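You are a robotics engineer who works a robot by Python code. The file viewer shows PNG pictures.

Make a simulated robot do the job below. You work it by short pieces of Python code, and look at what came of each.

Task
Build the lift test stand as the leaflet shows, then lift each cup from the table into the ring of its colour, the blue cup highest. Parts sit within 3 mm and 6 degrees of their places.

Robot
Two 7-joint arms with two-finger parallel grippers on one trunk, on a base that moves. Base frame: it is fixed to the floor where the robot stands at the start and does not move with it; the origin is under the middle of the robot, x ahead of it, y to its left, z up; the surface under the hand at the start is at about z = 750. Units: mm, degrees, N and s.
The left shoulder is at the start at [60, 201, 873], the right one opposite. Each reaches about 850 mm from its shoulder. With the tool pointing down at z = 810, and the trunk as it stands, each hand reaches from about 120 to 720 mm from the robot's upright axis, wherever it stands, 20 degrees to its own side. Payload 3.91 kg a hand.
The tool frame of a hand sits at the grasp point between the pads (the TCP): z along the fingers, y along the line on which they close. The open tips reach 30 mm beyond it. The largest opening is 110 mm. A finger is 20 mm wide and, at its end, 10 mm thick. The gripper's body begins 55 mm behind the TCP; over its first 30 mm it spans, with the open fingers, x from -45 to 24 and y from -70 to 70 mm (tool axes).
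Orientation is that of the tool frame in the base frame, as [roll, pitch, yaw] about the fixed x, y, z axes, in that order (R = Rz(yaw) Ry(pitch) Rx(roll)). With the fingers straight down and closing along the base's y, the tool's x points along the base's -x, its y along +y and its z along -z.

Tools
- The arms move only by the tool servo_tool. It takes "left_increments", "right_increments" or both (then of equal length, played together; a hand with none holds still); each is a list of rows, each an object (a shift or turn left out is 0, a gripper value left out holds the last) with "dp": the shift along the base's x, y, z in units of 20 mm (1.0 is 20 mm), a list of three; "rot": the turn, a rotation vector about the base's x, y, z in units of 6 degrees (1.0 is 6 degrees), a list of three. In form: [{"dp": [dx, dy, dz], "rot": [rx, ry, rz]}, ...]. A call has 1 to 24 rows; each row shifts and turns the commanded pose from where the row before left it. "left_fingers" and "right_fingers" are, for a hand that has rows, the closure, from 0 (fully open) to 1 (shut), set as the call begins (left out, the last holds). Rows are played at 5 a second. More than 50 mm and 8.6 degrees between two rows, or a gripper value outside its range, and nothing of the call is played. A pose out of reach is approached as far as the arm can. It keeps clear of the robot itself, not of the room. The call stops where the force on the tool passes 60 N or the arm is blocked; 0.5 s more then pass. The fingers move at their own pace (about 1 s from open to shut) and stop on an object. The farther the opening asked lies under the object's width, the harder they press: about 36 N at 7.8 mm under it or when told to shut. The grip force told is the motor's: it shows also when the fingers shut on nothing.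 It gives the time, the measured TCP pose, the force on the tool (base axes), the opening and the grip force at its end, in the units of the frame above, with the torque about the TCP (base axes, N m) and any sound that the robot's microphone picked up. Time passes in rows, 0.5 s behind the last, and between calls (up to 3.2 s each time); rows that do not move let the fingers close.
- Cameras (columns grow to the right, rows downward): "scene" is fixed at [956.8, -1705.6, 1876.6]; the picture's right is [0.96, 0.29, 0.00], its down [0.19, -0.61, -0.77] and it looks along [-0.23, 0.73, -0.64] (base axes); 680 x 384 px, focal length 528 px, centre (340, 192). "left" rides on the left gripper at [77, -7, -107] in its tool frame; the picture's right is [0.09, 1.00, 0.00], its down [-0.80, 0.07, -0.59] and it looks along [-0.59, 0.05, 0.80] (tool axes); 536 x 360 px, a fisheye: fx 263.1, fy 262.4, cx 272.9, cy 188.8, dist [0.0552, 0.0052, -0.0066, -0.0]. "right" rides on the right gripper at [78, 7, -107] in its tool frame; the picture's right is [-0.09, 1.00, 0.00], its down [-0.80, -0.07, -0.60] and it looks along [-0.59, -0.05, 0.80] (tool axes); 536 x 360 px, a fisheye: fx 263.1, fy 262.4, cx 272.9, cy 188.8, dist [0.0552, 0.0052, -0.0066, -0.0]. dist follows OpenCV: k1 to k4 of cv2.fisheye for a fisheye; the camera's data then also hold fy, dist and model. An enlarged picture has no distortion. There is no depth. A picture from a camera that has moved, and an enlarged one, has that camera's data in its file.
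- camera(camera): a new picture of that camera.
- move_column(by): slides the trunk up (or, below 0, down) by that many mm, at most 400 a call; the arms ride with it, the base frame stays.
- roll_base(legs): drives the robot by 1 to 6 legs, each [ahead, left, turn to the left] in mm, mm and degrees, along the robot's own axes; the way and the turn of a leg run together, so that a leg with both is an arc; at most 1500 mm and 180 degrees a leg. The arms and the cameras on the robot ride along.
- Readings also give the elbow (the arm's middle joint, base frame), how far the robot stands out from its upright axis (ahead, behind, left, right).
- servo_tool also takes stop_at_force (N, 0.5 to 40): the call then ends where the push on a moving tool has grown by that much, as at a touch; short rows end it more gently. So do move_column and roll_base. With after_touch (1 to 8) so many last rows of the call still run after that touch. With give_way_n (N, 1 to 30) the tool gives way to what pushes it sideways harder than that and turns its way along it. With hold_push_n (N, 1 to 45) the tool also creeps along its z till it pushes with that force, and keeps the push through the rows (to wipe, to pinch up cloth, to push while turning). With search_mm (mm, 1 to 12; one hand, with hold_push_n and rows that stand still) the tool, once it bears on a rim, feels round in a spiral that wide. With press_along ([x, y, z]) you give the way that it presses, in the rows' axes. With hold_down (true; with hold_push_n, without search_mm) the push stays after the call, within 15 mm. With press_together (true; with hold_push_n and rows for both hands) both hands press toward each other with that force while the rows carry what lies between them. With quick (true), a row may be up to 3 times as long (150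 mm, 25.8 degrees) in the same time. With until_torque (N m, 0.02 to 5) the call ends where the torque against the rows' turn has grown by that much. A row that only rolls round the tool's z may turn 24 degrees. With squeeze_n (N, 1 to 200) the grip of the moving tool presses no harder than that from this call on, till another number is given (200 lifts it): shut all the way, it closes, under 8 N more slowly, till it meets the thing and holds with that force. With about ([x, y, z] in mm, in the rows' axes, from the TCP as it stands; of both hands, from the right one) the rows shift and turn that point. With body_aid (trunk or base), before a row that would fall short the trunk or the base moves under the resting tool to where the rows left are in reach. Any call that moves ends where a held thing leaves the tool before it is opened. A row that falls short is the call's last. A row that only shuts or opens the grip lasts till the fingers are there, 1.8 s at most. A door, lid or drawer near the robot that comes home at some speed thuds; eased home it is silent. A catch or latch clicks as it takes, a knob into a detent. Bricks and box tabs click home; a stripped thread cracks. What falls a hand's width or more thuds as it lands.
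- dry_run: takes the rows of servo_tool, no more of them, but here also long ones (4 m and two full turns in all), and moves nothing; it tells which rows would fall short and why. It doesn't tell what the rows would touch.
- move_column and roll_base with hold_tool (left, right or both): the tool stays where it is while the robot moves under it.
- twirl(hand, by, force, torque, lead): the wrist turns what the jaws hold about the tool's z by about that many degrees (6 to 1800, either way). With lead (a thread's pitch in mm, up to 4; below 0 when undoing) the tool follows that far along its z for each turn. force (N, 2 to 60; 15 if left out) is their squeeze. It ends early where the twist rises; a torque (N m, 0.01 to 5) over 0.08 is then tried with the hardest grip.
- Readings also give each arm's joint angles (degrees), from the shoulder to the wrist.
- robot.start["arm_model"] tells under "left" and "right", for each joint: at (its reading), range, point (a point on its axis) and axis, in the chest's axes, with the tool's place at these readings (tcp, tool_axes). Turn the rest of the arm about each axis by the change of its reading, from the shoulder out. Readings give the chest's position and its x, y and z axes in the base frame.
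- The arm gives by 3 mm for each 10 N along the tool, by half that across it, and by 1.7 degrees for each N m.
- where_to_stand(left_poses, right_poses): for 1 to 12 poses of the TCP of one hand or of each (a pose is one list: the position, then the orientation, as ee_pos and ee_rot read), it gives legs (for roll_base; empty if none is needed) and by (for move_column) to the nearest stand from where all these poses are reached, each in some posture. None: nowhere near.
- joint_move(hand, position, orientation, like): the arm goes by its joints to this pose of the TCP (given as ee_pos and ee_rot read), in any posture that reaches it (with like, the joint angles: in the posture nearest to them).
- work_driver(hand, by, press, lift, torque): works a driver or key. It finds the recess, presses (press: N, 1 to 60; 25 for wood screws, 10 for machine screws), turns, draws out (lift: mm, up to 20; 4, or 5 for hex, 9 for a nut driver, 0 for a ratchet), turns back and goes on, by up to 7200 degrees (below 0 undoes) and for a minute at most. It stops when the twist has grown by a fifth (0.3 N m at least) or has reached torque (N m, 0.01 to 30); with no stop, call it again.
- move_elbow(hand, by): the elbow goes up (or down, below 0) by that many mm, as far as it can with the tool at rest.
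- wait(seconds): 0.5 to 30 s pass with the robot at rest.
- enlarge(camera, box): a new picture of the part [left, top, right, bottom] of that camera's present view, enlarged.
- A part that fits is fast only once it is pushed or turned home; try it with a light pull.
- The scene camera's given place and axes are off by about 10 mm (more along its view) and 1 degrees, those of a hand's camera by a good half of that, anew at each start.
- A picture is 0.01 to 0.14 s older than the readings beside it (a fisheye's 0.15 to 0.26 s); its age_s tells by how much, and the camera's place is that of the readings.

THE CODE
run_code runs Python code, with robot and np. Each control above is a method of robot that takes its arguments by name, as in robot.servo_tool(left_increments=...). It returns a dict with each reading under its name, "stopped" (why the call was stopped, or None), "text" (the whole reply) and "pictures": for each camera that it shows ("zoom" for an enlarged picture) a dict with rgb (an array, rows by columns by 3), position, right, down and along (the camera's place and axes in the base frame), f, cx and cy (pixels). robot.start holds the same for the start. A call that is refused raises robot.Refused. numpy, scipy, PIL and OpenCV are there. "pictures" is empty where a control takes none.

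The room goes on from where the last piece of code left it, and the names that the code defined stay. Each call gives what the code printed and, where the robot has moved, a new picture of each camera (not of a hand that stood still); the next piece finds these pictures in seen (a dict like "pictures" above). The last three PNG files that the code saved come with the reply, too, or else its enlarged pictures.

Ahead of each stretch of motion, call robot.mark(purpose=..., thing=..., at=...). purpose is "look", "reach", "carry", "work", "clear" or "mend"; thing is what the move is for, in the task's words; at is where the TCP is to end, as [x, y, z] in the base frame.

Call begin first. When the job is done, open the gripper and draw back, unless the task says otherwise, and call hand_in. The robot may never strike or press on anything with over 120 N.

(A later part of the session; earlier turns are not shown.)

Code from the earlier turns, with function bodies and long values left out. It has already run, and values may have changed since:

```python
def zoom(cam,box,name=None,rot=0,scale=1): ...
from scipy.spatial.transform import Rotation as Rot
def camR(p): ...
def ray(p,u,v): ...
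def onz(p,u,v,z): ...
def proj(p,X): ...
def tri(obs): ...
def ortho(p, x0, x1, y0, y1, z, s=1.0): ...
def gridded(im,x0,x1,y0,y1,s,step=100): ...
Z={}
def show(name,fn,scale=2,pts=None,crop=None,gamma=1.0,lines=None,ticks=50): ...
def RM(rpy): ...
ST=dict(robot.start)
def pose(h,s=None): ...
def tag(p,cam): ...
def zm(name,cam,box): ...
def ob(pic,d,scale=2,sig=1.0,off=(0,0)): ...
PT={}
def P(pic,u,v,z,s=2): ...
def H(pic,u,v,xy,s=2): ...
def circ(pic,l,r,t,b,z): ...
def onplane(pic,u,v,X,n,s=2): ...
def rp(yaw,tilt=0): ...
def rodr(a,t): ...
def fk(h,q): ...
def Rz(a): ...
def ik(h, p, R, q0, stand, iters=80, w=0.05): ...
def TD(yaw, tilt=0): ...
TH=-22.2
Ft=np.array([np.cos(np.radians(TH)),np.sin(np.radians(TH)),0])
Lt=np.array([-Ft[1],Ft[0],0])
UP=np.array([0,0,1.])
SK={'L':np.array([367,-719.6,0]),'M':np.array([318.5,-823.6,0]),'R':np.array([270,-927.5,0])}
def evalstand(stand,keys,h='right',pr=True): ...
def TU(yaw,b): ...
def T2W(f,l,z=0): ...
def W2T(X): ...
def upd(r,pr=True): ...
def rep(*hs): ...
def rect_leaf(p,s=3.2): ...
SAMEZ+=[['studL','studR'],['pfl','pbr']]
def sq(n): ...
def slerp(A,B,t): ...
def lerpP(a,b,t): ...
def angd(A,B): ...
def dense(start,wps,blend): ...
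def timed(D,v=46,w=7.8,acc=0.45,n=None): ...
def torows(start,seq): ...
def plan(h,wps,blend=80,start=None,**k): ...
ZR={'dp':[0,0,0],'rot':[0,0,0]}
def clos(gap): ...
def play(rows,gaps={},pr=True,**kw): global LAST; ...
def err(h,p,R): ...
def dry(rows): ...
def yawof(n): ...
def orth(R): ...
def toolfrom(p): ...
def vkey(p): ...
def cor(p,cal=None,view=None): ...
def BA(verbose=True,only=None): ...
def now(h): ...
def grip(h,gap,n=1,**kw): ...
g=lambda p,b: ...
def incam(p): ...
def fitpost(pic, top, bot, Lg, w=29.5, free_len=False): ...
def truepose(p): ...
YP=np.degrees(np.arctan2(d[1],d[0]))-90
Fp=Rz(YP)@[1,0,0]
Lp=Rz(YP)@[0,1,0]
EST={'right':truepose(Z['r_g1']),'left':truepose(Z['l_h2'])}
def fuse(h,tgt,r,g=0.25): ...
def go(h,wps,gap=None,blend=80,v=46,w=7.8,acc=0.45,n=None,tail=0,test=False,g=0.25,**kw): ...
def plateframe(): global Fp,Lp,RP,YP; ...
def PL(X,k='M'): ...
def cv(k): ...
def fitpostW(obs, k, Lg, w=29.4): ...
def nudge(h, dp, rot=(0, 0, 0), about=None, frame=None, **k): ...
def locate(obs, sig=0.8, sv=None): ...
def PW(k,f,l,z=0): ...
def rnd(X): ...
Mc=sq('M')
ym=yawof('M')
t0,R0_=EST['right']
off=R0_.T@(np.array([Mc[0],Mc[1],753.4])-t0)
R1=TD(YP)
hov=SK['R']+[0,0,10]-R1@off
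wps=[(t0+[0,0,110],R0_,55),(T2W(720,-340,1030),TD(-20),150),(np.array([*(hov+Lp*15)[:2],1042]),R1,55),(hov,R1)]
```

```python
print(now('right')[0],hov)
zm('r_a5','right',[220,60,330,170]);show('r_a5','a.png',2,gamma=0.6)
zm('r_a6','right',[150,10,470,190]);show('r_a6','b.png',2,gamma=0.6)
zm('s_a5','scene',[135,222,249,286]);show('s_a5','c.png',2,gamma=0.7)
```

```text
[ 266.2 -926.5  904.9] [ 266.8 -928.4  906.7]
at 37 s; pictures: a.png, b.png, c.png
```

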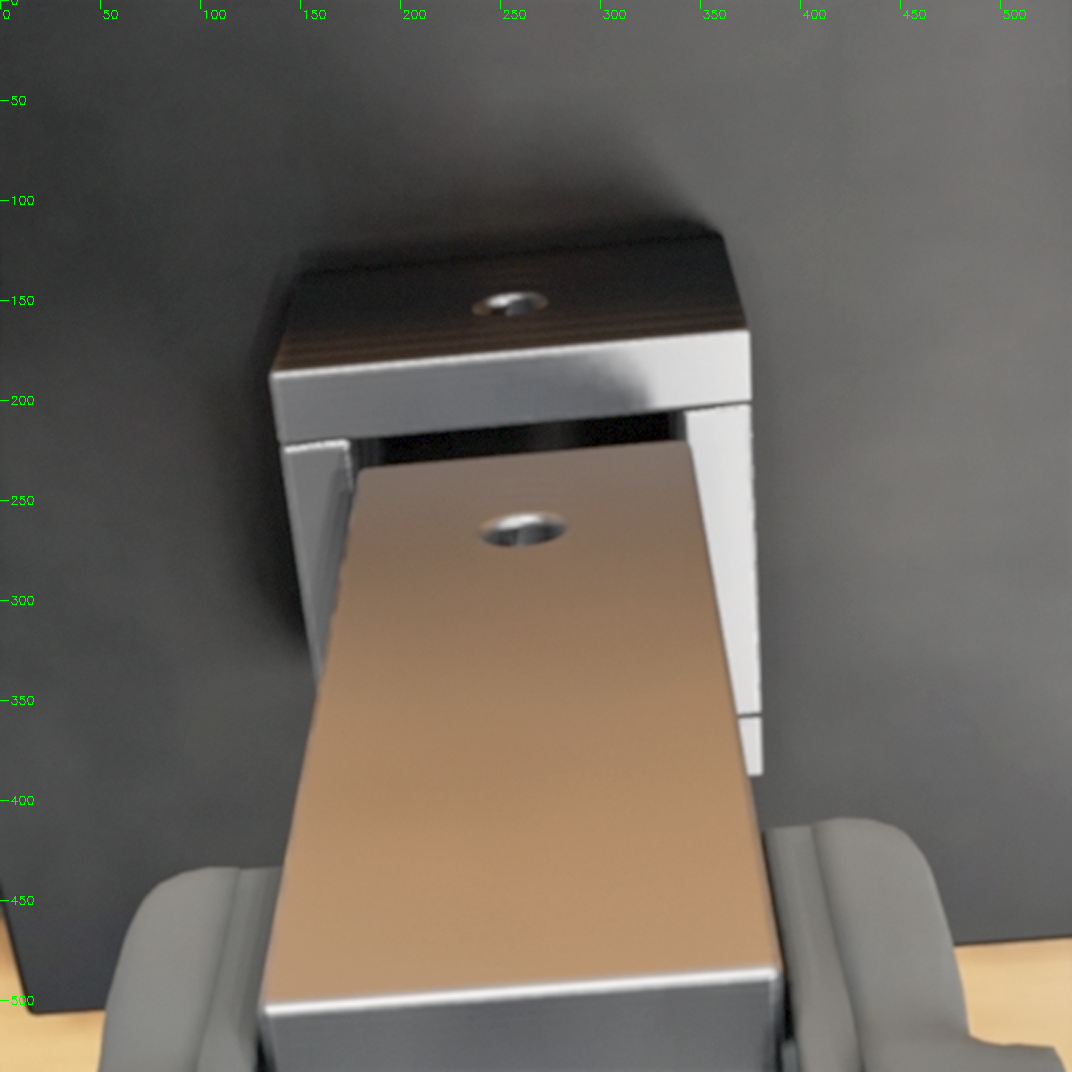

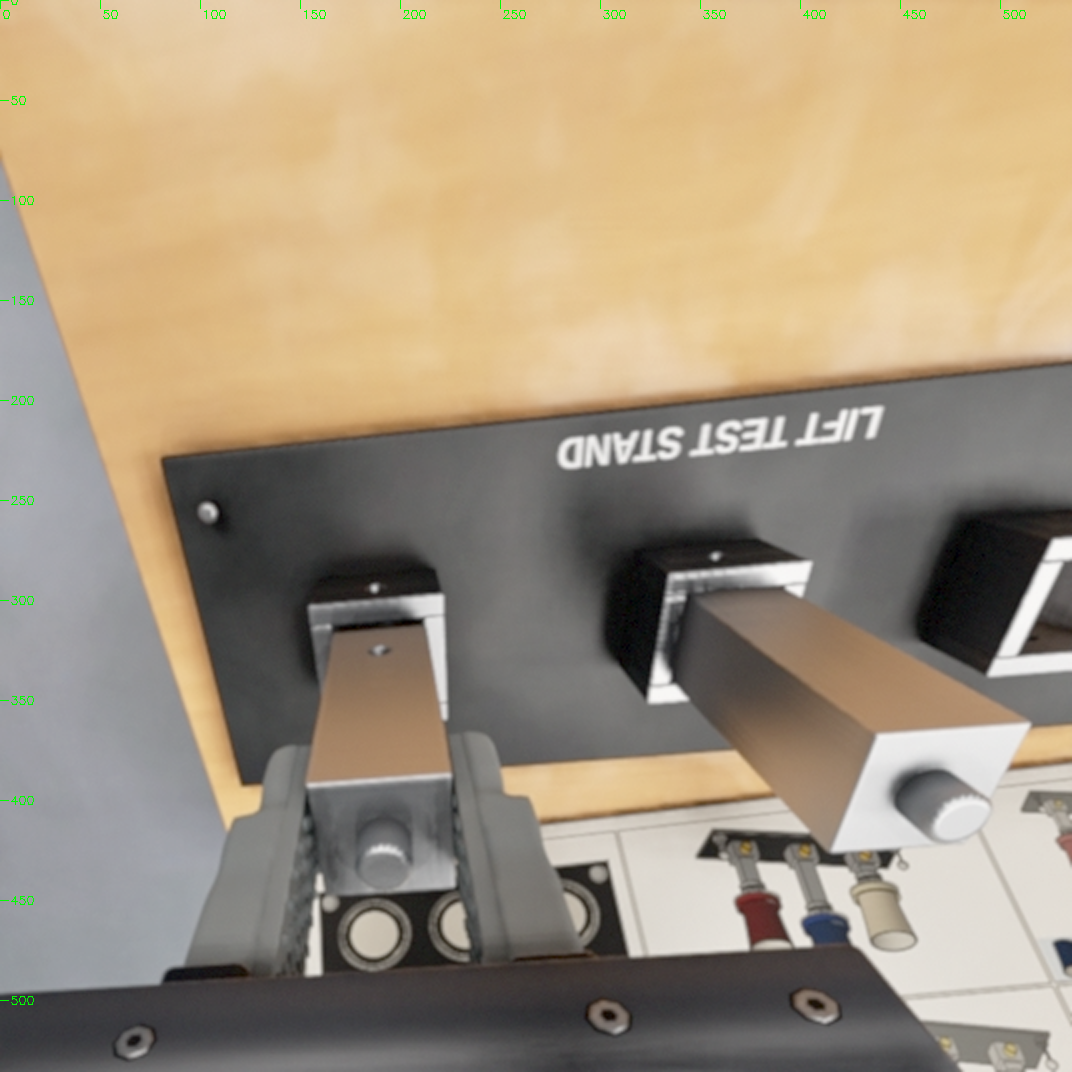

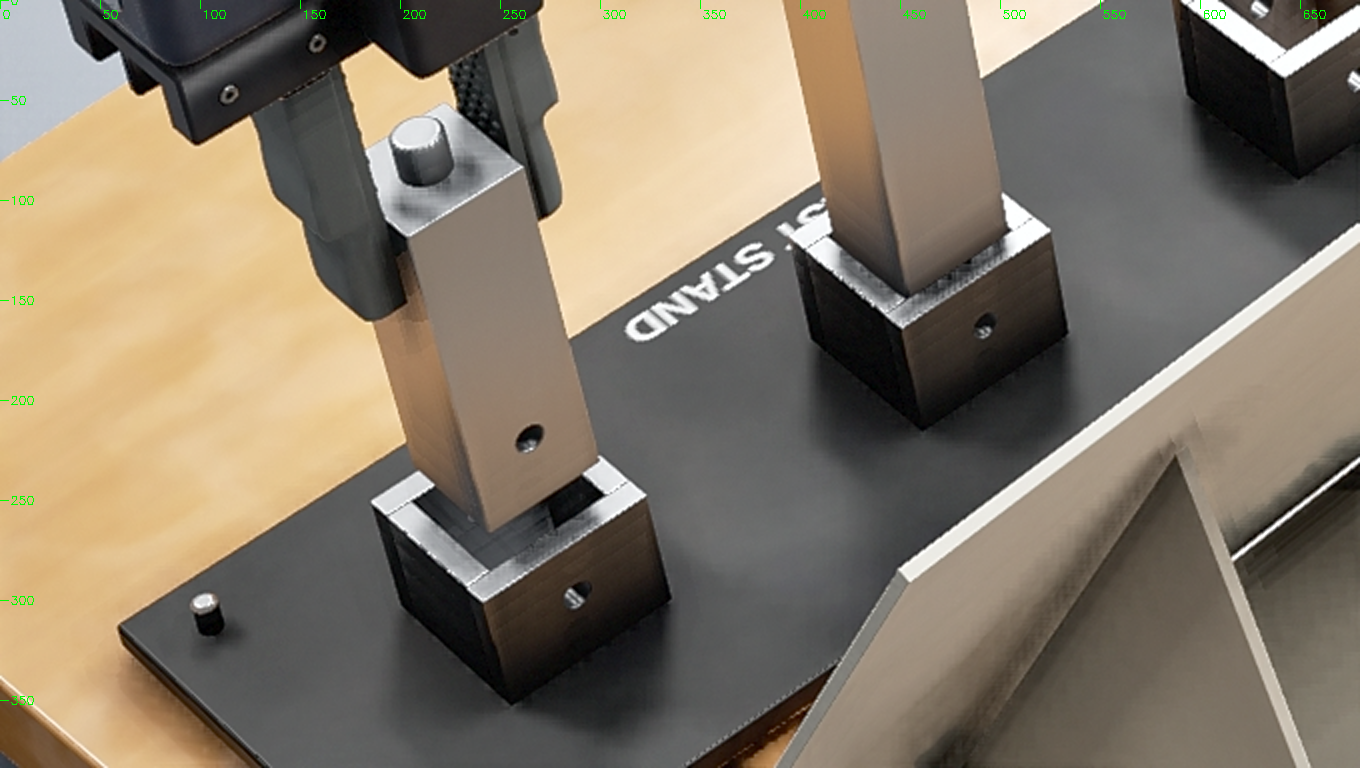

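```python
ob('r_a5',dict(sRfr=(270,373),sRfl=(749,328),sRbl=(763,774),pbr=(30,1015)),sig=1.0)
ob('r_a6',dict(studR=(208,512),pfr=(162,458),sMfr=(668,573),sMfl=(812,560),sMbr=(647,703),sLfr=(1051,538),sLbr=(988,675),TTfr=(875,734),TTfl=(1031,723),TTbr=(833,851),TTpeg=(961,817)),sig=0.7)
ob('s_a5',dict(sRfr=(371,502),sRbr=(483,602),sRbl=(647,494),studR=(205,601),pfr=(118,626),sMfr=(789,235),sMbr=(902,329),sMbl=(1051,230)),sig=0.7)
ob('s_a4',dict(TTfr=(470,192),TTbr=(550,253),TTfl=(573,129),TTpeg=(555,156)),sig=0.7)
SAMEZ+=[['pfl','pfr'],['TTfr','TTfl','TTbr']]
BA(False);plateframe()
for n in('TTfr','TTfl','TTbr','TTpeg','studL','studR','pfl','pfr','pbr'): print(n,PL(PT[n]).round(1))
xM=fitpostW([('r_a5','fr',0,358,469),('r_a5','fl',0,688,439),('r_a5','fr',1,261,1008),('r_a5','fl',1,781,969),('s_a5','fr',0,413,467),('s_a5','br',0,490,532),('s_a5','bl',0,600,460),('s_a5','br',1,410,238),('s_a5','bl',1,524,167)],'R',93.2)
EST['right']=truepose(Z['r_a5']);t,R=EST['right'];bM=R.T@(SK['R']+RP@xM[:3]-t);print(t-hov,bM)
print('hole',PL(onplane('s_a5',577,595,PW('R',22,0),Fp),'R'),PL(tri([(cv('r_a5'),510/2,304/2),(cv('r_a5'),510/2+1e-3,304/2)])[0]) if 0 else '')
def onpl(pic,u,v,X,n):
    p=cv(pic);d=ray(p,u/2,v/2);o=p['position'];return o+d*np.dot(X-o,n)/np.dot(d,n)
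print('front hole',[PL(onpl('r_a5',u,v,PW('R',-22,0),Fp),'R').round(1) for u,v in((510,304),(473,308),(548,300))])
```

```text
scene [-7.25, 7.23, -13.01, -0.65, 0.62, -0.78] [2.76, 2.22, 1.44, 0.08, 0.1, 0.06]
left [3.8, -2.91, -2.77, -0.02, 0.67, 0.11] [0.44, 0.47, 0.56, 0.13, 0.11, 0.1]
right [-0.55, -1.18, -0.46, 0.21, -0.31, -0.04] [0.34, 0.37, 0.45, 0.11, 0.09, 0.08]
rms 0.477820335948863
  res r_g2 Sfl [-2.2  0.2]
plate -25.23 229.87 [ 317.2 -824.7  795.2]
TTfr [-14.6 -14.6  99. ]
TTfl [-14.8  14.6  99.1]
TTbr [ 14.5 -13.8  99. ]
TTpeg [ -0.4   0.5 109.4]
studL [-48.3 169.9 -27.7]
studR [ -48.3 -169.8  -27.6]
pfl [-64.7 184.3 -36.7]
pfr [ -64.6 -184.2  -36.8]
pbr [  64.4 -184.4  -36.7]
bottom (F,L,up)  [-0.84, 1.17, 10.04] rot [0.01, -0.05, 0.74] w,len [29.51, 93.73] res [1.2, 1.4, 1.1, -0.5, 0.7, 1.6, 0.2, -1.5, -1.7, -0.2, -1.5, 0.7, -1.6, 0.4, -2.1, 1.5, -1.2, 0.8, 0.5, 1.1]
[-1.2  2.  -0.4] [ -2.3   0.4 101.1]
hole [ 22.   -0.3 -15.5] 
front hole [array([-22. ,   0.1, -15.3]), array([-22. ,  -3.5, -15.1]), array([-22. ,   3.7, -15.5])]
at 37 s; pictures: none, as the robot has not moved
```

```python
a=nudge('right',[0.6,-0.85,-5],[0,0,-0.25],bM);b=(a[0]-[0,0,43.5],a[1])
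go('right',[a,b],blend=1,v=6,acc=3,stop_at_force=7)
```

```text
t 38.9 stopped None
   ["right joints allow a turn about the tool's z of: [280.0, -120.0]"]
right pos [266.5, -928.8, 860.1] rot [-179.8, 0.1, 154.7] F [-1.2, -1.3, 2.1] M [0.0, 0.08, -0.03] gap 29.4 grip 36.1 q [66.9, 44.0, -26.5, 67.3, 20.2, 52.5, -89.4]
base [408.2, -188.3, -21.6] chest [408.9, -191.8, 1101.4]
  err [ 0.6 -1.3  2.2] [-0.16, 0.01, 0.19]
at 39 s; pictures: scene, right
```

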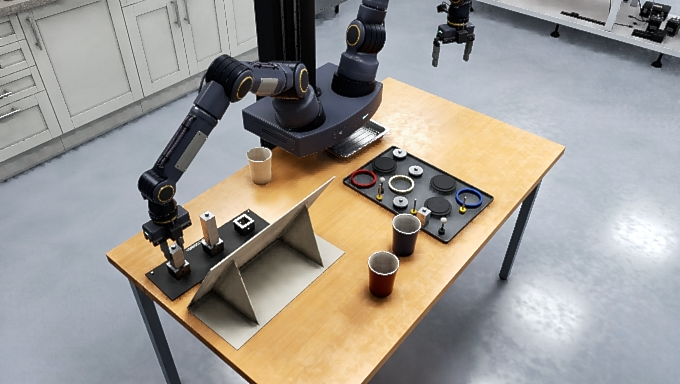

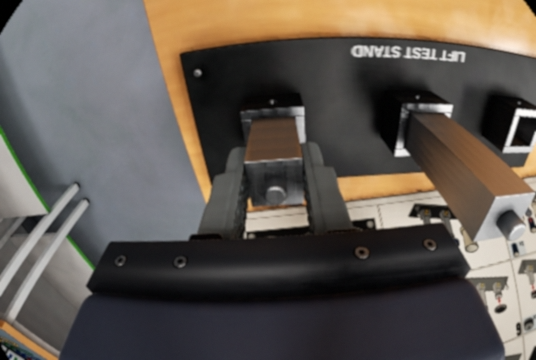

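```python
robot.mark(purpose='clear',thing='medium post',at=rnd(EST['right'][0]))
grip('right',50)
Sc=sq('S');ys=yawof('S');print(Sc,ys)
t0,R0_=EST['right']
robot.mark(purpose='reach',thing='short post',at=rnd(Sc+[0,0,16]))
go('right',[(t0+[0,0,120],R0_,50),(T2W(720,-350,985),TD(-23),150),(Sc+[0,0,135]-Ft*25,TD(ys),60),(Sc+[0,0,60],TD(ys))])
```

```text
t 40.1 stopped None
   ["right joints allow a turn about the tool's z of: [280.0, -110.0]"]
right pos [266.5, -929.2, 860.0] rot [-180.0, 0.2, 154.9] F [0.0, -0.5, 0.6] M [-0.02, -0.01, 0.02] gap 50.5 grip 0.0 q [67.0, 44.1, -26.5, 66.9, 20.2, 52.9, -89.4]
base [408.3, -188.3, -21.6] chest [408.9, -191.8, 1101.4]
[ 869.  -523.6  806.7] -21.67344640233744
t 45.7 stopped None
   ["right joints allow a turn about the tool's z of: [200.0, -220.0]"]
right pos [870.0, -523.9, 867.3] rot [179.9, 0.1, 158.2] F [0.6, 0.9, -0.2] M [0.0, -0.02, 0.0] gap 50.5 grip 0.1 q [-7.3, 57.0, -2.8, 81.0, -24.4, 46.7, 23.5]
base [408.3, -188.3, -21.6] chest [410.1, -190.6, 1101.1]
  err [ 1.  -0.3  0.6] [0.06, -0.13, -0.13]
at 46 s; pictures: scene, right
```

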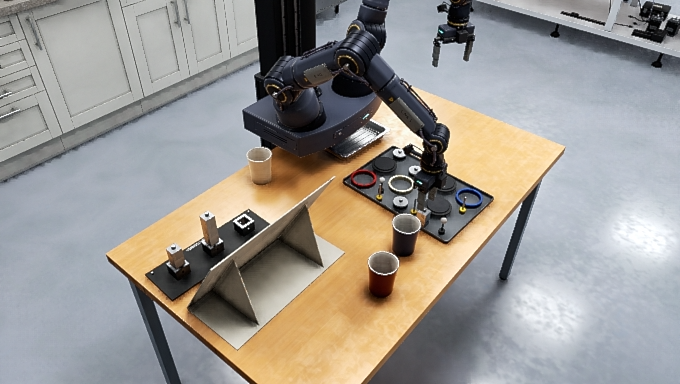

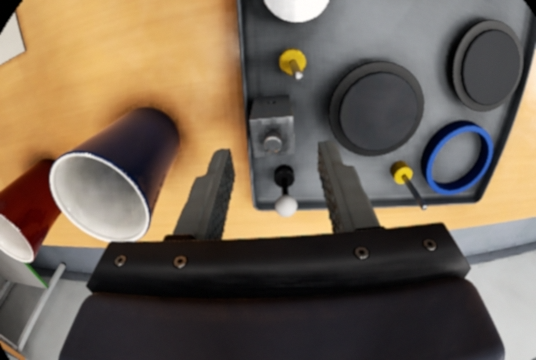

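```python
print(now('right')[0])
zm('r_h4','right',[215,0,425,170]);show('r_h4','a.png',2,gamma=0.7)
zm('s_a7','scene',[135,200,275,296]);show('s_a7','c.png',2,gamma=0.7)
```

```text
[ 870.3 -523.1  867. ]
at 46 s; pictures: a.png, c.png
```

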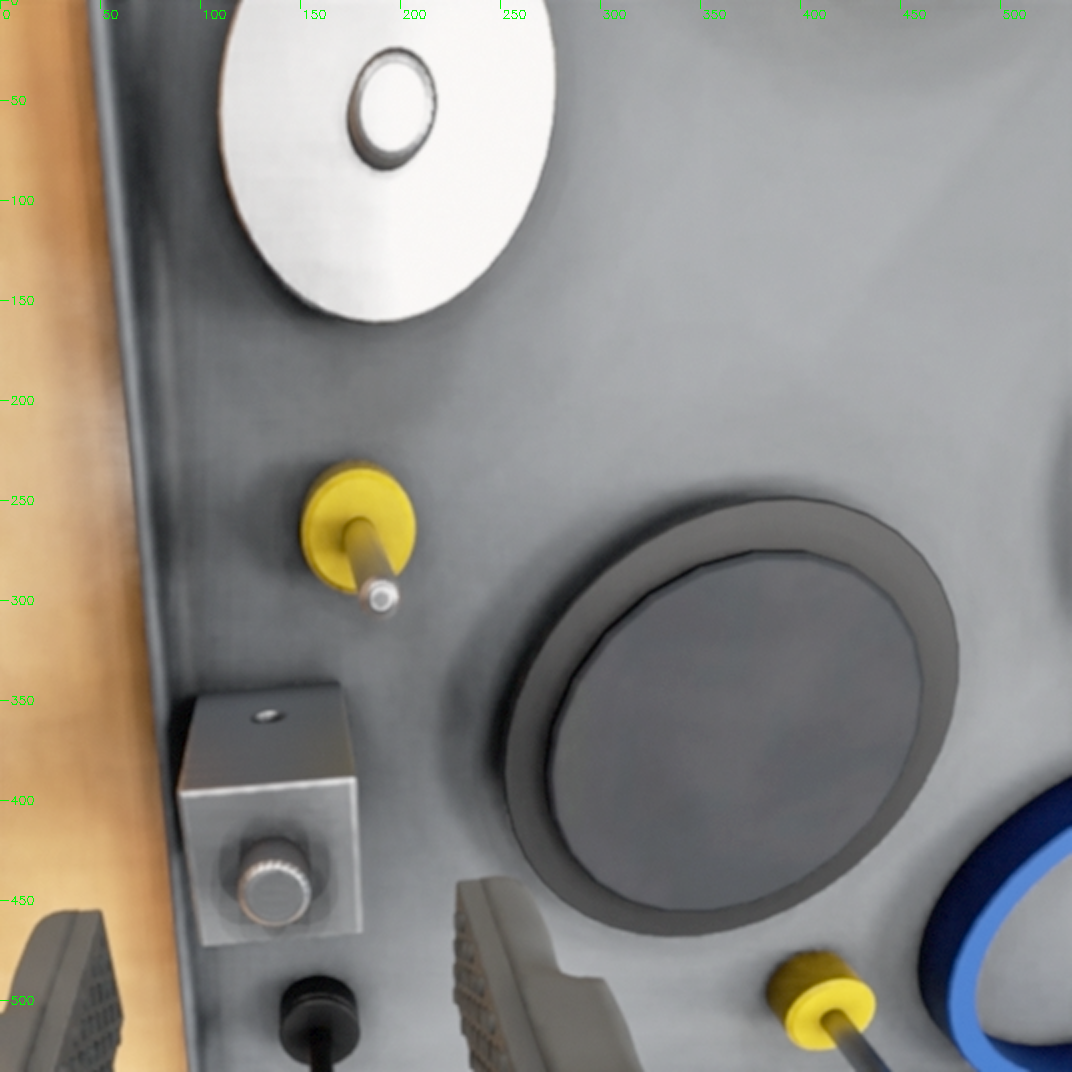

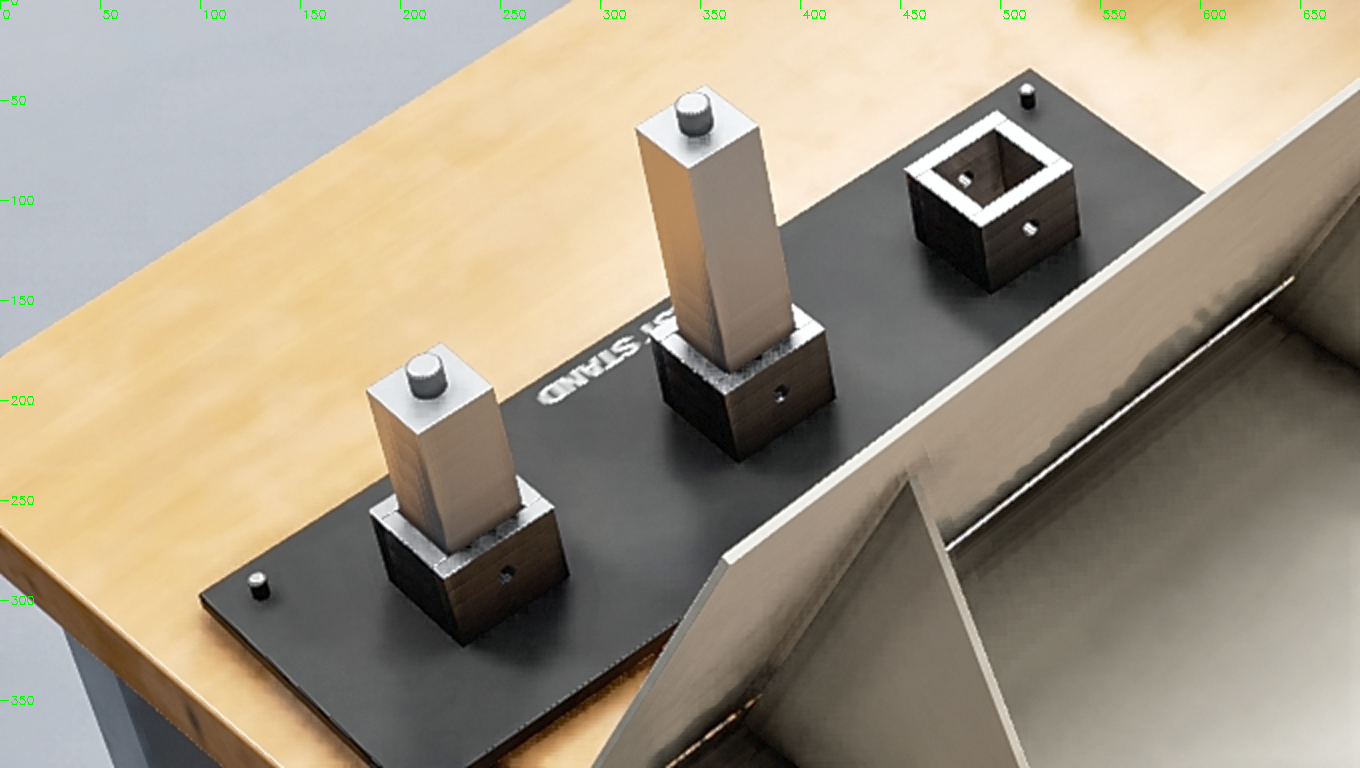

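```python
EST['right']=locate([('r_h4',n,u,v) for n,(u,v) in dict(Sfr=(179,792),Sfl=(357,777),Sbl=(362,933),Sbr=(203,947),Speg=(274,895),pin2=(380,597),cellC=(396,102)).items()])
print('medium top',[np.round(PL(H('s_a7',u,v,PW('R',f,l)),'R'),1).tolist() for u,v,f,l in((366,391,-14.7,-14.7),(417,434,14.7,-14.7),(493,388,14.7,14.7))])
go('right',[(Sc+[0,0,40],TD(ys)),(Sc+[0,0,16],TD(ys))],blend=15,v=25,g=0.3)
grip('right',0)
EST['right']=lerpP(EST['right'],lerpP(pose('right'),now('right'),0.5),0.6);t0,R0_=EST['right']
off=R0_.T@(np.array([Sc[0],Sc[1],753.2])-t0);off[1]=0;print(off)
assert 28<ST['right_finger_gap']<31
R1=TD(YP);hov=SK['L']+[0,0,10]-R1@off
robot.mark(purpose='carry',thing='short post',at=rnd(hov-[0,0,45]))
wps=[(t0+[0,0,125],R0_,45),(T2W(750,-280,950),TD(-23),120),(np.array([*(hov+Lp*15)[:2],935]),R1,50),(hov,R1)]
go('right',wps)
```

```text
view [-0.74, 0.42, -0.18, -0.01, 0.05, 0.08] res [0.4, 0.5, 0.5, 0.0, 0.7, 0.4, -0.8, 0.1, -0.2, -1.8, 0.6, 0.9, -1.1, -0.4]
medium top [[-14.6, -14.5, 58.3], [14.8, -14.5, 59.4], [14.7, 14.7, 58.5]]
t 46.9 stopped None
   ["right joints allow a turn about the tool's z of: [200.0, -220.0]"]
right pos [870.1, -524.9, 824.0] rot [-179.7, 0.2, 158.4] F [0.6, -0.5, 0.0] M [-0.02, -0.02, 0.01] gap 50.5 grip 0.0 q [-6.3, 62.3, -4.1, 79.7, -25.4, 42.2, 24.0]
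base [408.3, -188.3, -21.6] chest [410.1, -190.6, 1101.2]
  err [ 1.1 -1.3  1.3] [-0.35, -0.08, 0.07]
t 47.8 stopped None
   ["right joints allow a turn about the tool's z of: [200.0, -220.0]"]
right pos [870.3, -524.9, 824.5] rot [-179.9, 0.4, 158.2] F [-0.1, -0.4, -0.8] M [-0.04, 0.05, -0.01] gap 29.3 grip 35.8 q [-6.3, 62.2, -4.1, 79.9, -25.3, 41.9, 24.0]
base [408.2, -188.3, -21.6] chest [410.1, -190.6, 1101.1]
[ 1.3  0.  70.6]
t 52.2 stopped None
   ["right joints allow a turn about the tool's z of: [300.0, -160.0]"]
right pos [367.6, -720.8, 876.8] rot [-180.0, -0.2, 155.2] F [0.2, 0.2, -1.4] M [-0.04, 0.04, 0.0] gap 29.3 grip 36.1 q [50.5, 19.8, -25.0, 120.6, 6.1, 22.1, -74.7]
base [408.2, -188.3, -21.6] chest [408.6, -191.4, 1100.5]
  err [0.2 0.5 1. ] [0.08, 0.18, 0.43]
at 52 s; pictures: scene, right
```

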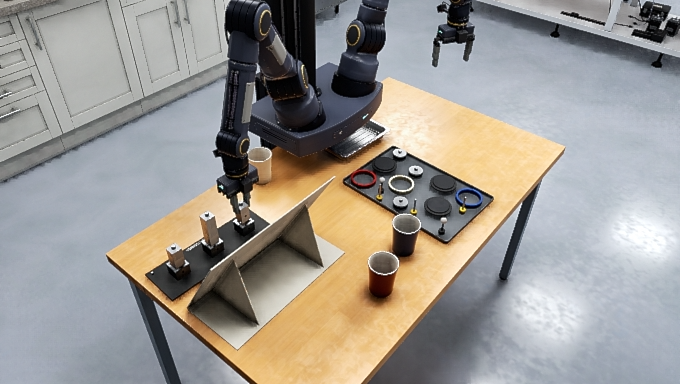

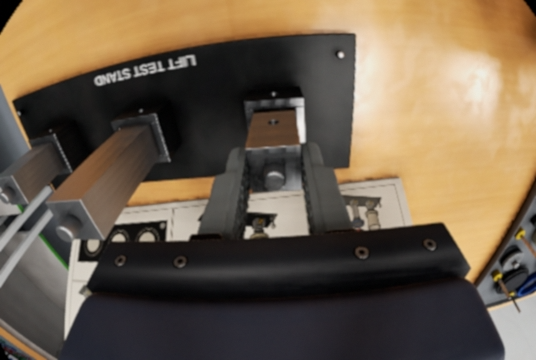

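```python
print(now('right')[0],hov)
zm('r_a8','right',[215,60,335,180]);show('r_a8','a.png',2,gamma=0.6)
zm('r_a9','right',[80,10,380,190]);show('r_a9','b.png',2,gamma=0.6)
zm('s_a8','scene',[175,185,289,249]);show('s_a8','c.png',2,gamma=0.7)
```

```text
[ 365.4 -722.7  873.9] [ 367.4 -721.3  875.8]
at 52 s; pictures: a.png, b.png, c.png
```

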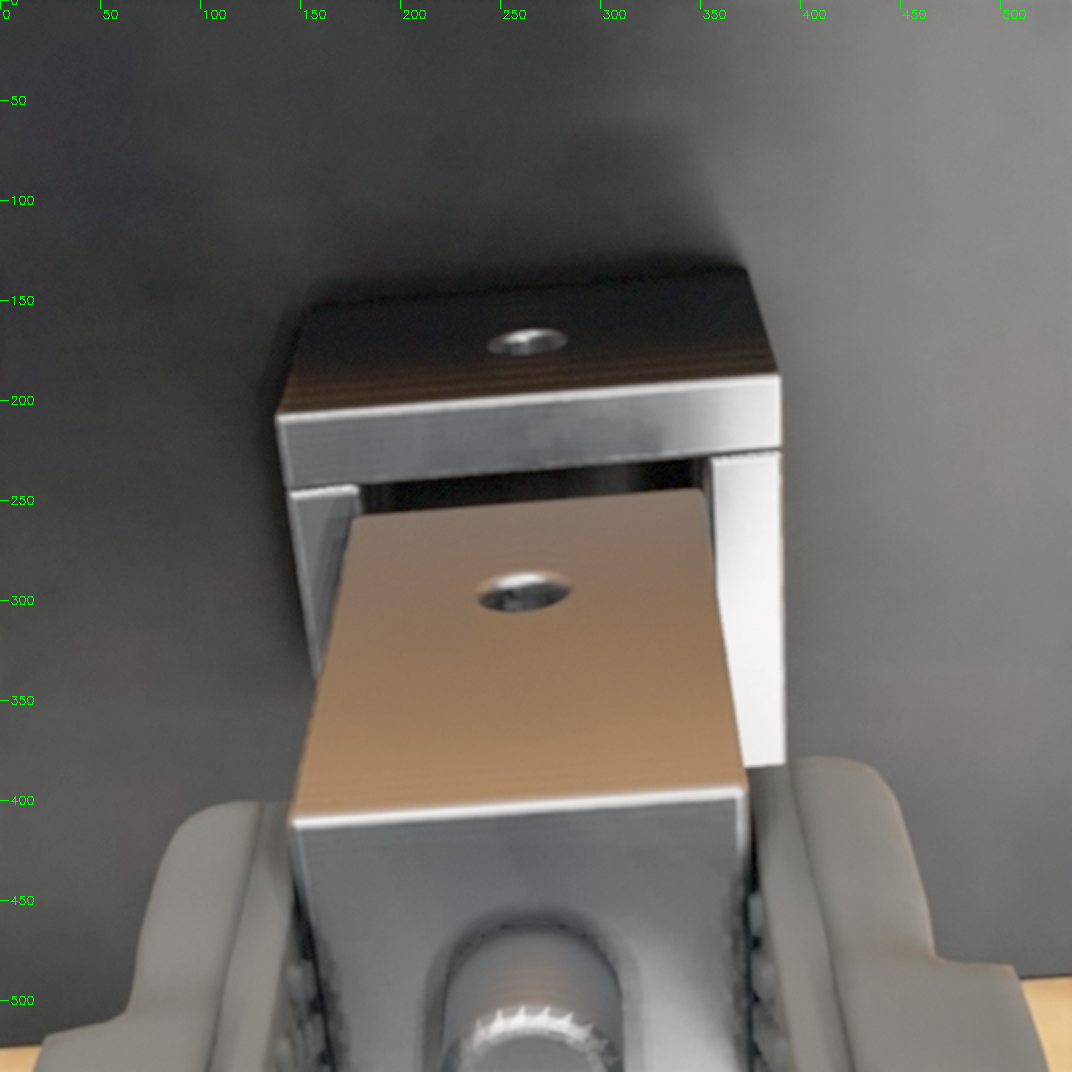

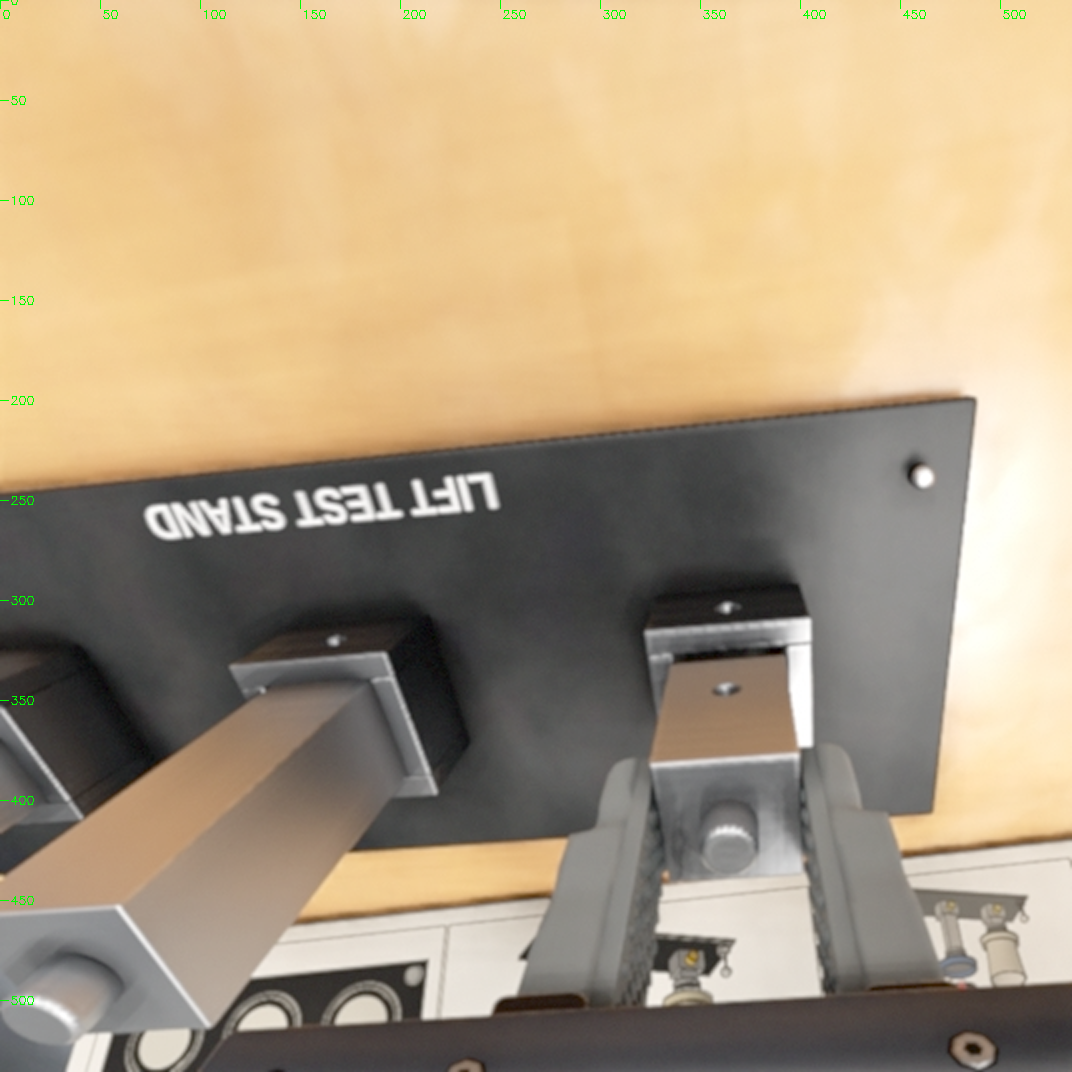

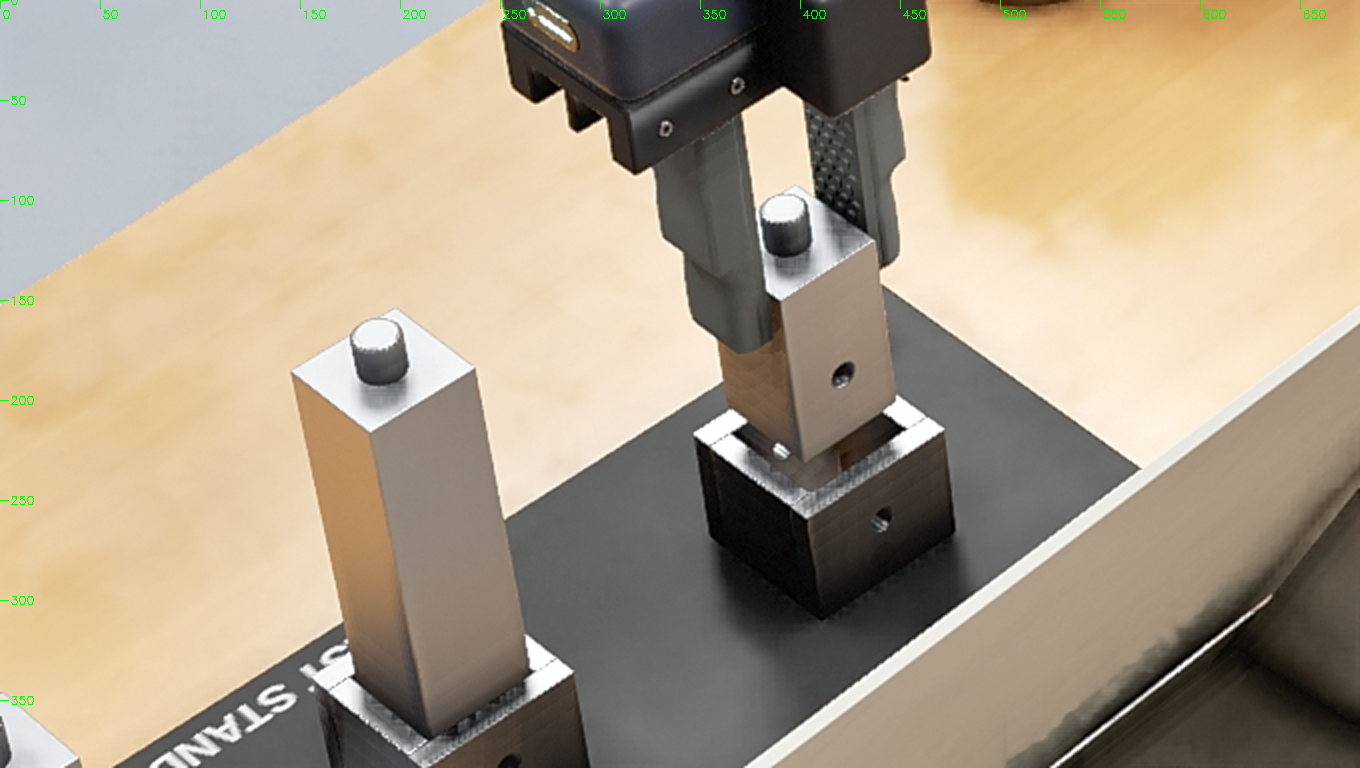

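```python
EST['right']=locate([('r_a8',PW('L',-22,-22),276,415),('r_a8',PW('L',-22,22),781,373),('r_a8',PW('L',22,22),785,764),('r_a9','studL',923,477),('r_a9','pfl',975,398),('r_a9',PW('M',-22,-22),228,665),('r_a9',PW('M',-22,22),388,651),('r_a9',PW('M',22,22),438,794),('r_a9','TTfl',119,906)])
xS=fitpostW([('r_a8','fr',0,353,518),('r_a8','fl',0,701,488),('r_a8','fr',1,290,823),('r_a8','fl',1,746,788),('s_a8','fr',0,728,404),('s_a8','br',0,803,461),('s_a8','bl',0,897,397),('s_a8','br',1,779,298),('s_a8','bl',1,876,240)],'L',53.8)
t,R=EST['right'];bS=R.T@(SK['L']+RP@xS[:3]-t);print(t-hov,bS,np.degrees(Rot.from_matrix(R@R1.T).as_rotvec()).round(2))
print('hand cam only',[PL(onz(cv('r_a8'),u/2,v/2,SK['L'][2]+xS[2]),'L').round(2).tolist() for u,v in((353,518),(701,488))],[PL(onz(cv('r_a8'),u/2,v/2,SK['L'][2]),'L').round(2).tolist() for u,v in((360,484),(711,456))])
```

```text
view [-0.01, 0.78, 4.18, 0.19, -0.55, -0.22] res [-0.6, -8.7, -2.2, -11.2, -0.0, 27.7, -2.0, -3.5, -2.4, -4.2, 2.4, -0.2, -0.7, -0.3, 1.2, -2.1, 6.6, -1.7]
bottom (F,L,up)  [-0.17, -0.58, 11.01] rot [0.93, 0.43, 0.06] w,len [29.58, 53.97] res [0.0, -0.3, -0.6, 0.2, 0.5, -0.4, -0.4, 0.3, -0.3, -0.9, 0.9, -0.5, 0.5, 0.5, 0.4, 0.8, -0.3, -1.0, 0.9, 0.3]
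[-2.  -0.7  2.3] [ 0.2  0.4 71.9] [ 0.3 -0.3  0.1]
hand cam only [[-14.95, -15.39, 11.01], [-14.88, 14.32, 11.01]] [[-14.02, -15.55, 0.0], [-13.72, 15.95, 0.0]]
at 52 s; pictures: none, as the robot has not moved
```

```python
EST['right']=locate([('r_a8',PW('L',-22,-22),276,415),('r_a8',PW('L',-22,22),781,373),('r_a9','studL',923,477),('r_a9','pfl',975,398),('r_a9',PW('M',-22,-22),228,665),('r_a9',PW('M',-22,22),388,651),('r_a9',PW('M',22,22),438,794),('r_a9','TTfl',119,906)])
xS=fitpostW([('r_a8','fr',0,353,518),('r_a8','fl',0,701,488),('r_a8','fr',1,290,823),('r_a8','fl',1,746,788),('s_a8','fr',0,728,404),('s_a8','br',0,803,461),('s_a8','bl',0,897,397),('s_a8','br',1,779,298),('s_a8','bl',1,876,240)],'L',53.8)
t,R=EST['right'];bS=R.T@(SK['L']+RP@xS[:3]-t);print(t-hov,bS,np.degrees(Rot.from_matrix(R@R1.T).as_rotvec()).round(2))
print('hand cam only',[PL(onz(cv('r_a8'),u/2,v/2,SK['L'][2]+xS[2]),'L').round(2).tolist() for u,v in((353,518),(701,488))],[PL(onz(cv('r_a8'),u/2,v/2,SK['L'][2]),'L').round(2).tolist() for u,v in((360,484),(711,456))])
```

```text
view [0.13, 1.26, 1.93, 0.03, 0.0, 0.1] res [-0.1, -0.2, 0.7, -0.4, 0.1, 0.3, 0.2, -0.3, 1.2, 0.6, -1.5, 1.2, -0.0, 0.1, -0.6, 0.2]
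bottom (F,L,up)  [-1.22, -0.41, 9.96] rot [0.62, 0.63, 0.56] w,len [29.45, 53.97] res [0.4, 0.2, -0.1, 0.2, -0.0, -0.1, 0.1, -0.1, -1.1, -0.5, 0.4, -0.3, -0.6, 0.9, 0.7, 0.9, -0.6, -0.7, 0.3, 0.3]
[-1.9 -0.2  0.1] [ 0.6  0.6 70.7] [0.1 0.3 0.4]
hand cam only [[-15.83, -15.34, 9.96], [-16.0, 14.2, 9.96]] [[-15.33, -15.46, 0.0], [-15.28, 15.69, 0.0]]
at 52 s; pictures: none, as the robot has not moved
```

```python
a=nudge('right',[1.2,0.55,-5],[-0.2,-0.3,-0.4],bS);b=(a[0]-[0,0,43],a[1])
go('right',[a,b],blend=1,v=6,acc=3,stop_at_force=7)
```

```text
t 54.9 stopped stopped in row 9 (right hand): the force on the tool changed by as much as was asked; the commanded pose now lies on the row's line, as far along as the tool got
   ["right joints allow a turn about the tool's z of: [300.0, -160.0]", "stopped in row 9 (right hand): the force on the tool changed by as much as was asked; the commanded pose now lies on the row's line, as far along as the tool got"]
right pos [367.9, -721.1, 830.9] rot [-179.3, 0.0, 154.7] F [-1.4, -0.4, 0.0] M [-0.11, 0.05, 0.04] gap 29.3 grip 36.4 q [56.9, 27.5, -18.8, 120.0, 10.3, 14.1, -78.0]
base [408.3, -188.3, -21.6] chest [408.6, -191.4, 1100.5]
  err [1.3 0.  3. ] [-0.43, 0.23, -0.03]
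at 55 s; pictures: scene, right
```

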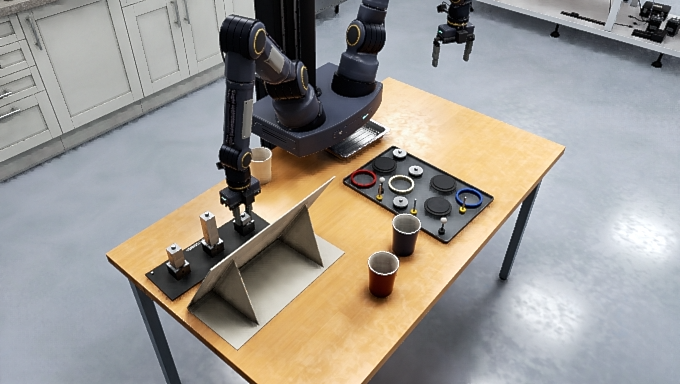

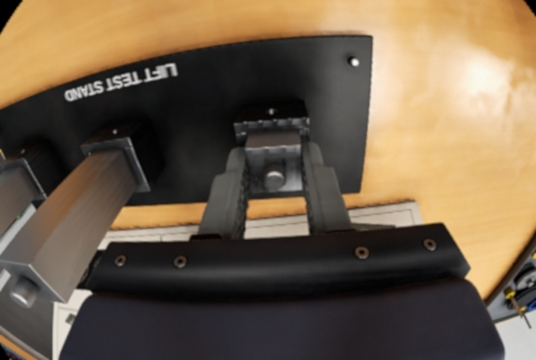

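```python
STAND=(408.3,-188.3,-21.6,228)
B=40;OG=25   # right tool leans back by B; head centre lies OG beyond the TCP
def RL_hand(d,roll):
    z=-d;x0=np.cross(UP,d);x0/=np.linalg.norm(x0)   # for d=+L this is -F
    x=rodr(d,np.radians(roll))@x0;return np.array([x,np.cross(z,x),z]).T
def RR_hand(d):
    yaw=np.degrees(np.arctan2(d[1],d[0]));el=np.degrees(np.arcsin(d[2]));return TU(yaw,B+el)
def chain(h,ks,q=None,pr=True):
    q=np.array(ST[h+'_joint angles']) if q is None else q
    for n,p,R in ks:
        q,e,m,pts=ik(h,p,R,q,STAND);print('   %-5s %-6s err %5.1f margin %3.0f'%(h,n,e,m),np.round(q),'elbow',W2T(pts[3]).round(),'wrist',W2T(pts[5]).round())
for az,el,HP in((90,0,T2W(820,-190,1000)),(90,15,T2W(820,-190,980)),(110,10,T2W(840,-190,980)),(70,10,T2W(800,-210,980))):
    d=Rz(TH+az)@np.array([np.cos(np.radians(el)),0,np.sin(np.radians(el))]);print(az,el)
    Rr=RR_hand(d);chain('right',[('ho',HP-Rr[:,2]*OG,Rr),('pinM',SK['M']-Fp*80+[0,0,-15]-TU(YP,B)[:,2]*OG,TU(YP,B))])
    for roll in(0,-40):
        Rl=RL_hand(d,roll);print('  roll',roll,'cam dir',W2T(Rl[:,0]));chain('left',[('pick',PT['pin1']+[0,0,4],TD(-60)),('ho',HP+d*61,Rl)])
```

```text
90 0
   right ho     err   0.0 margin  35 [-21.  21. -44. 117.  38.  62.  46.] elbow [ 623. -287. 1413.] wrist [ 820. -338. 1176.]
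   right pinM   err   0.0 margin  42 [ 85.  52. -34.  91.  81.  73.  20.] elbow [ 538. -540. 1208.] wrist [ 378. -632.  956.]
  roll 0 cam dir [-1.  0.  0.]
   left  pick   err   0.0 margin  46 [-43.  72.  -2.  86. -21.  38.  23.] elbow [ 742.   14. 1274.] wrist [ 836. -152. 1027.]
   left  ho     err   0.0 margin  27 [ 39.  91.  62. 116.   9.  11. -26.] elbow [ 768.  383. 1025.] wrist [ 820.   76. 1000.]
  roll -40 cam dir [-0.8  0.  -0.6]
   left  pick   err   0.0 margin  46 [-43.  72.  -2.  86. -21.  38.  23.] elbow [ 742.   14. 1274.] wrist [ 836. -152. 1027.]
   left  ho     err   0.0 margin  23 [ 41.  95.  65. 116. -20.  11. -40.] elbow [ 759.  382. 1000.] wrist [ 820.   76. 1000.]
90 15
   right ho     err   0.0 margin  37 [  3.  28. -28. 115.  46.  69.  31.] elbow [ 668. -328. 1380.] wrist [ 820. -378. 1112.]
   right pinM   err   0.0 margin  43 [ 85.  52. -34.  91.  81.  72.  20.] elbow [ 537. -539. 1208.] wrist [ 378. -632.  956.]
  roll 0 cam dir [-1.  0.  0.]
   left  pick   err   0.0 margin  46 [-43.  72.  -2.  86. -21.  38.  23.] elbow [ 742.   14. 1274.] wrist [ 836. -152. 1027.]
   left  ho     err   0.0 margin  35 [ 29.  74.  58. 117.   2.   6.  -6.] elbow [ 788.  366. 1132.] wrist [ 820.   67. 1049.]
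  roll -40 cam dir [-0.8  0.2 -0.6]
   left  pick   err   0.0 margin  46 [-43.  72.  -2.  86. -21.  38.  23.] elbow [ 742.   14. 1274.] wrist [ 836. -152. 1027.]
   left  ho     err   0.0 margin  35 [ 31.  77.  60. 117. -30.   7. -16.] elbow [ 787.  370. 1114.] wrist [ 820.   67. 1049.]
110 10
   right ho     err   0.0 margin  38 [ -0.  34. -24. 101.  33.  77.  34.] elbow [ 701. -313. 1364.] wrist [ 900. -356. 1128.]
   right pinM   err   0.0 margin  43 [ 85.  52. -34.  91.  81.  72.  20.] elbow [ 536. -539. 1209.] wrist [ 378. -632.  956.]
  roll 0 cam dir [-0.9 -0.3  0. ]
   left  pick   err   0.0 margin  46 [-43.  72.  -2.  86. -21.  38.  23.] elbow [ 742.   14. 1274.] wrist [ 836. -152. 1027.]
   left  ho     err   0.0 margin  24 [ 23.  73.  48. 128. -28. -32.  29.] elbow [ 802.  337. 1151.] wrist [ 750.   56. 1026.]
  roll -40 cam dir [-0.8 -0.2 -0.6]
   left  pick   err   0.0 margin  46 [-43.  72.  -2.  86. -21.  38.  23.] elbow [ 742.   14. 1274.] wrist [ 836. -152. 1027.]
   left  ho     err   0.0 margin  24 [  5.  60.  29. 128. -42. -45.  18.] elbow [ 797.  270. 1249.] wrist [ 750.   56. 1026.]
70 10
   right ho     err   0.0 margin  23 [ -2.  17. -37. 129.  54.  55.  33.] elbow [ 608. -327. 1407.] wrist [ 740. -376. 1128.]
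   right pinM   err   0.0 margin  42 [ 85.  52. -34.  91.  81.  73.  20.] elbow [ 538. -539. 1208.] wrist [ 378. -632.  956.]
  roll 0 cam dir [-0.9  0.3  0. ]
   left  pick   err   0.0 margin  46 [-43.  72.  -2.  86. -21.  38.  23.] elbow [ 742.   14. 1274.] wrist [ 836. -152. 1027.]
   left  ho     err   0.0 margin  43 [ 18.  75.  49. 100.  20.  36. -26.] elbow [ 814.  313. 1148.] wrist [ 890.   36. 1026.]
  roll -40 cam dir [-0.7  0.4 -0.6]
   left  pick   err   0.0 margin  46 [-43.  72.  -2.  86. -21.  38.  23.] elbow [ 742.   14. 1274.] wrist [ 836. -152. 1027.]
   left  ho     err   0.0 margin  37 [ 23.  81.  56. 100.   3.  35. -52.] elbow [ 812.  327. 1108.] wrist [ 890.   36. 1026.]
at 55 s; pictures: none, as the robot has not moved
```

```python
robot.mark(purpose='clear',thing='short post',at=rnd(EST['right'][0]))
grip('right',44)
az,el=75,15
DH=Rz(TH+az)@np.array([np.cos(np.radians(el)),0,np.sin(np.radians(el))]);GH=T2W(820,-190,980)
RRH=RR_hand(DH);RLH=RL_hand(DH,0);OG=24
WAITR=(T2W(730,-345,1030),TU(TH+60,50))
def go2(W,gaps={},blend=80,test=False,g=0.25,v=46,w=7.8,delay={},**kw):
    rows={};end={}
    n=max(len(plan(h,W[h],blend,start=EST[h],v=v,w=w)[0])+delay.get(h,0) for h in W)
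    for h in W:
        r,seq=plan(h,W[h],blend,start=EST[h],v=v,w=w,n=n-delay.get(h,0));rows[h]=[ZR]*delay.get(h,0)+r;end[h]=seq[-1]
    if test: return dry(rows)
    r=play(rows,gaps,**kw);rep(*W)
    for h in W: err(h,*end[h]);fuse(h,end[h],r,g)
    return r
t0,R0_=EST['right'];p1=PT['pin1'].copy();YL=-60
W={'right':[(t0+[0,0,110],R0_,60),(T2W(660,-440,1010),TU(TH+110,10) if 0 else slerp(R0_,WAITR[1],0.5),80),WAITR],'left':[(p1+[0,0,130]+Lt*30,TD(YL),70),(p1+[0,0,55],TD(YL))]}
print(angd(R0_,WAITR[1]),W2T(W['right'][1][1][:,0]))
q=np.array(ST['right_joint angles'])
chain('right',[(str(i),*s) for i,s in enumerate(plan('right',W['right'],start=EST['right'])[1][::3])])
go2(W,test=True)
```

```text
t 55.7 stopped None
   ["right joints allow a turn about the tool's z of: [300.0, -160.0]"]
right pos [367.9, -720.7, 831.3] rot [-179.8, 0.4, 154.7] F [0.2, 1.4, 0.3] M [0.0, -0.01, -0.06] gap 44.4 grip 0.0 q [57.9, 27.4, -17.9, 119.9, 10.5, 14.5, -78.6]
base [408.3, -188.3, -21.6] chest [408.6, -191.3, 1100.6]
123.67032262858174 [-0.5  0.7  0.4]
   right 0      err   0.0 margin  32 [ 56.  26. -19. 120.   7.  16. -74.] elbow [ 595. -439. 1345.] wrist [ 613. -526. 1046.]
   right 1      err   0.0 margin  33 [ 35.  10. -35. 119.  -3.  39. -54.] elbow [ 559. -365. 1403.] wrist [ 628. -528. 1146.]
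   right 2      err   0.0 margin  37 [ 29.   7. -37. 115.  -1.  56. -31.] elbow [ 549. -354. 1409.] wrist [ 652. -533. 1176.]
   right 3      err   0.0 margin  39 [ 28.   8. -36. 113.   6.  67. -12.] elbow [ 551. -353. 1409.] wrist [ 664. -536. 1184.]
   right 4      err   0.0 margin  38 [ 28.   7. -35. 114.  16.  73.   5.] elbow [ 549. -353. 1409.] wrist [ 666. -531. 1181.]
   right 5      err   0.0 margin  34 [ 30.   6. -32. 118.  26.  72.  22.] elbow [ 543. -351. 1411.] wrist [ 660. -513. 1171.]
   right 6      err   0.0 margin  28 [ 30.   4. -30. 124.  37.  68.  36.] elbow [ 531. -346. 1415.] wrist [ 652. -484. 1162.]
20 rows: every row is in reach
at 56 s; pictures: scene, right
```

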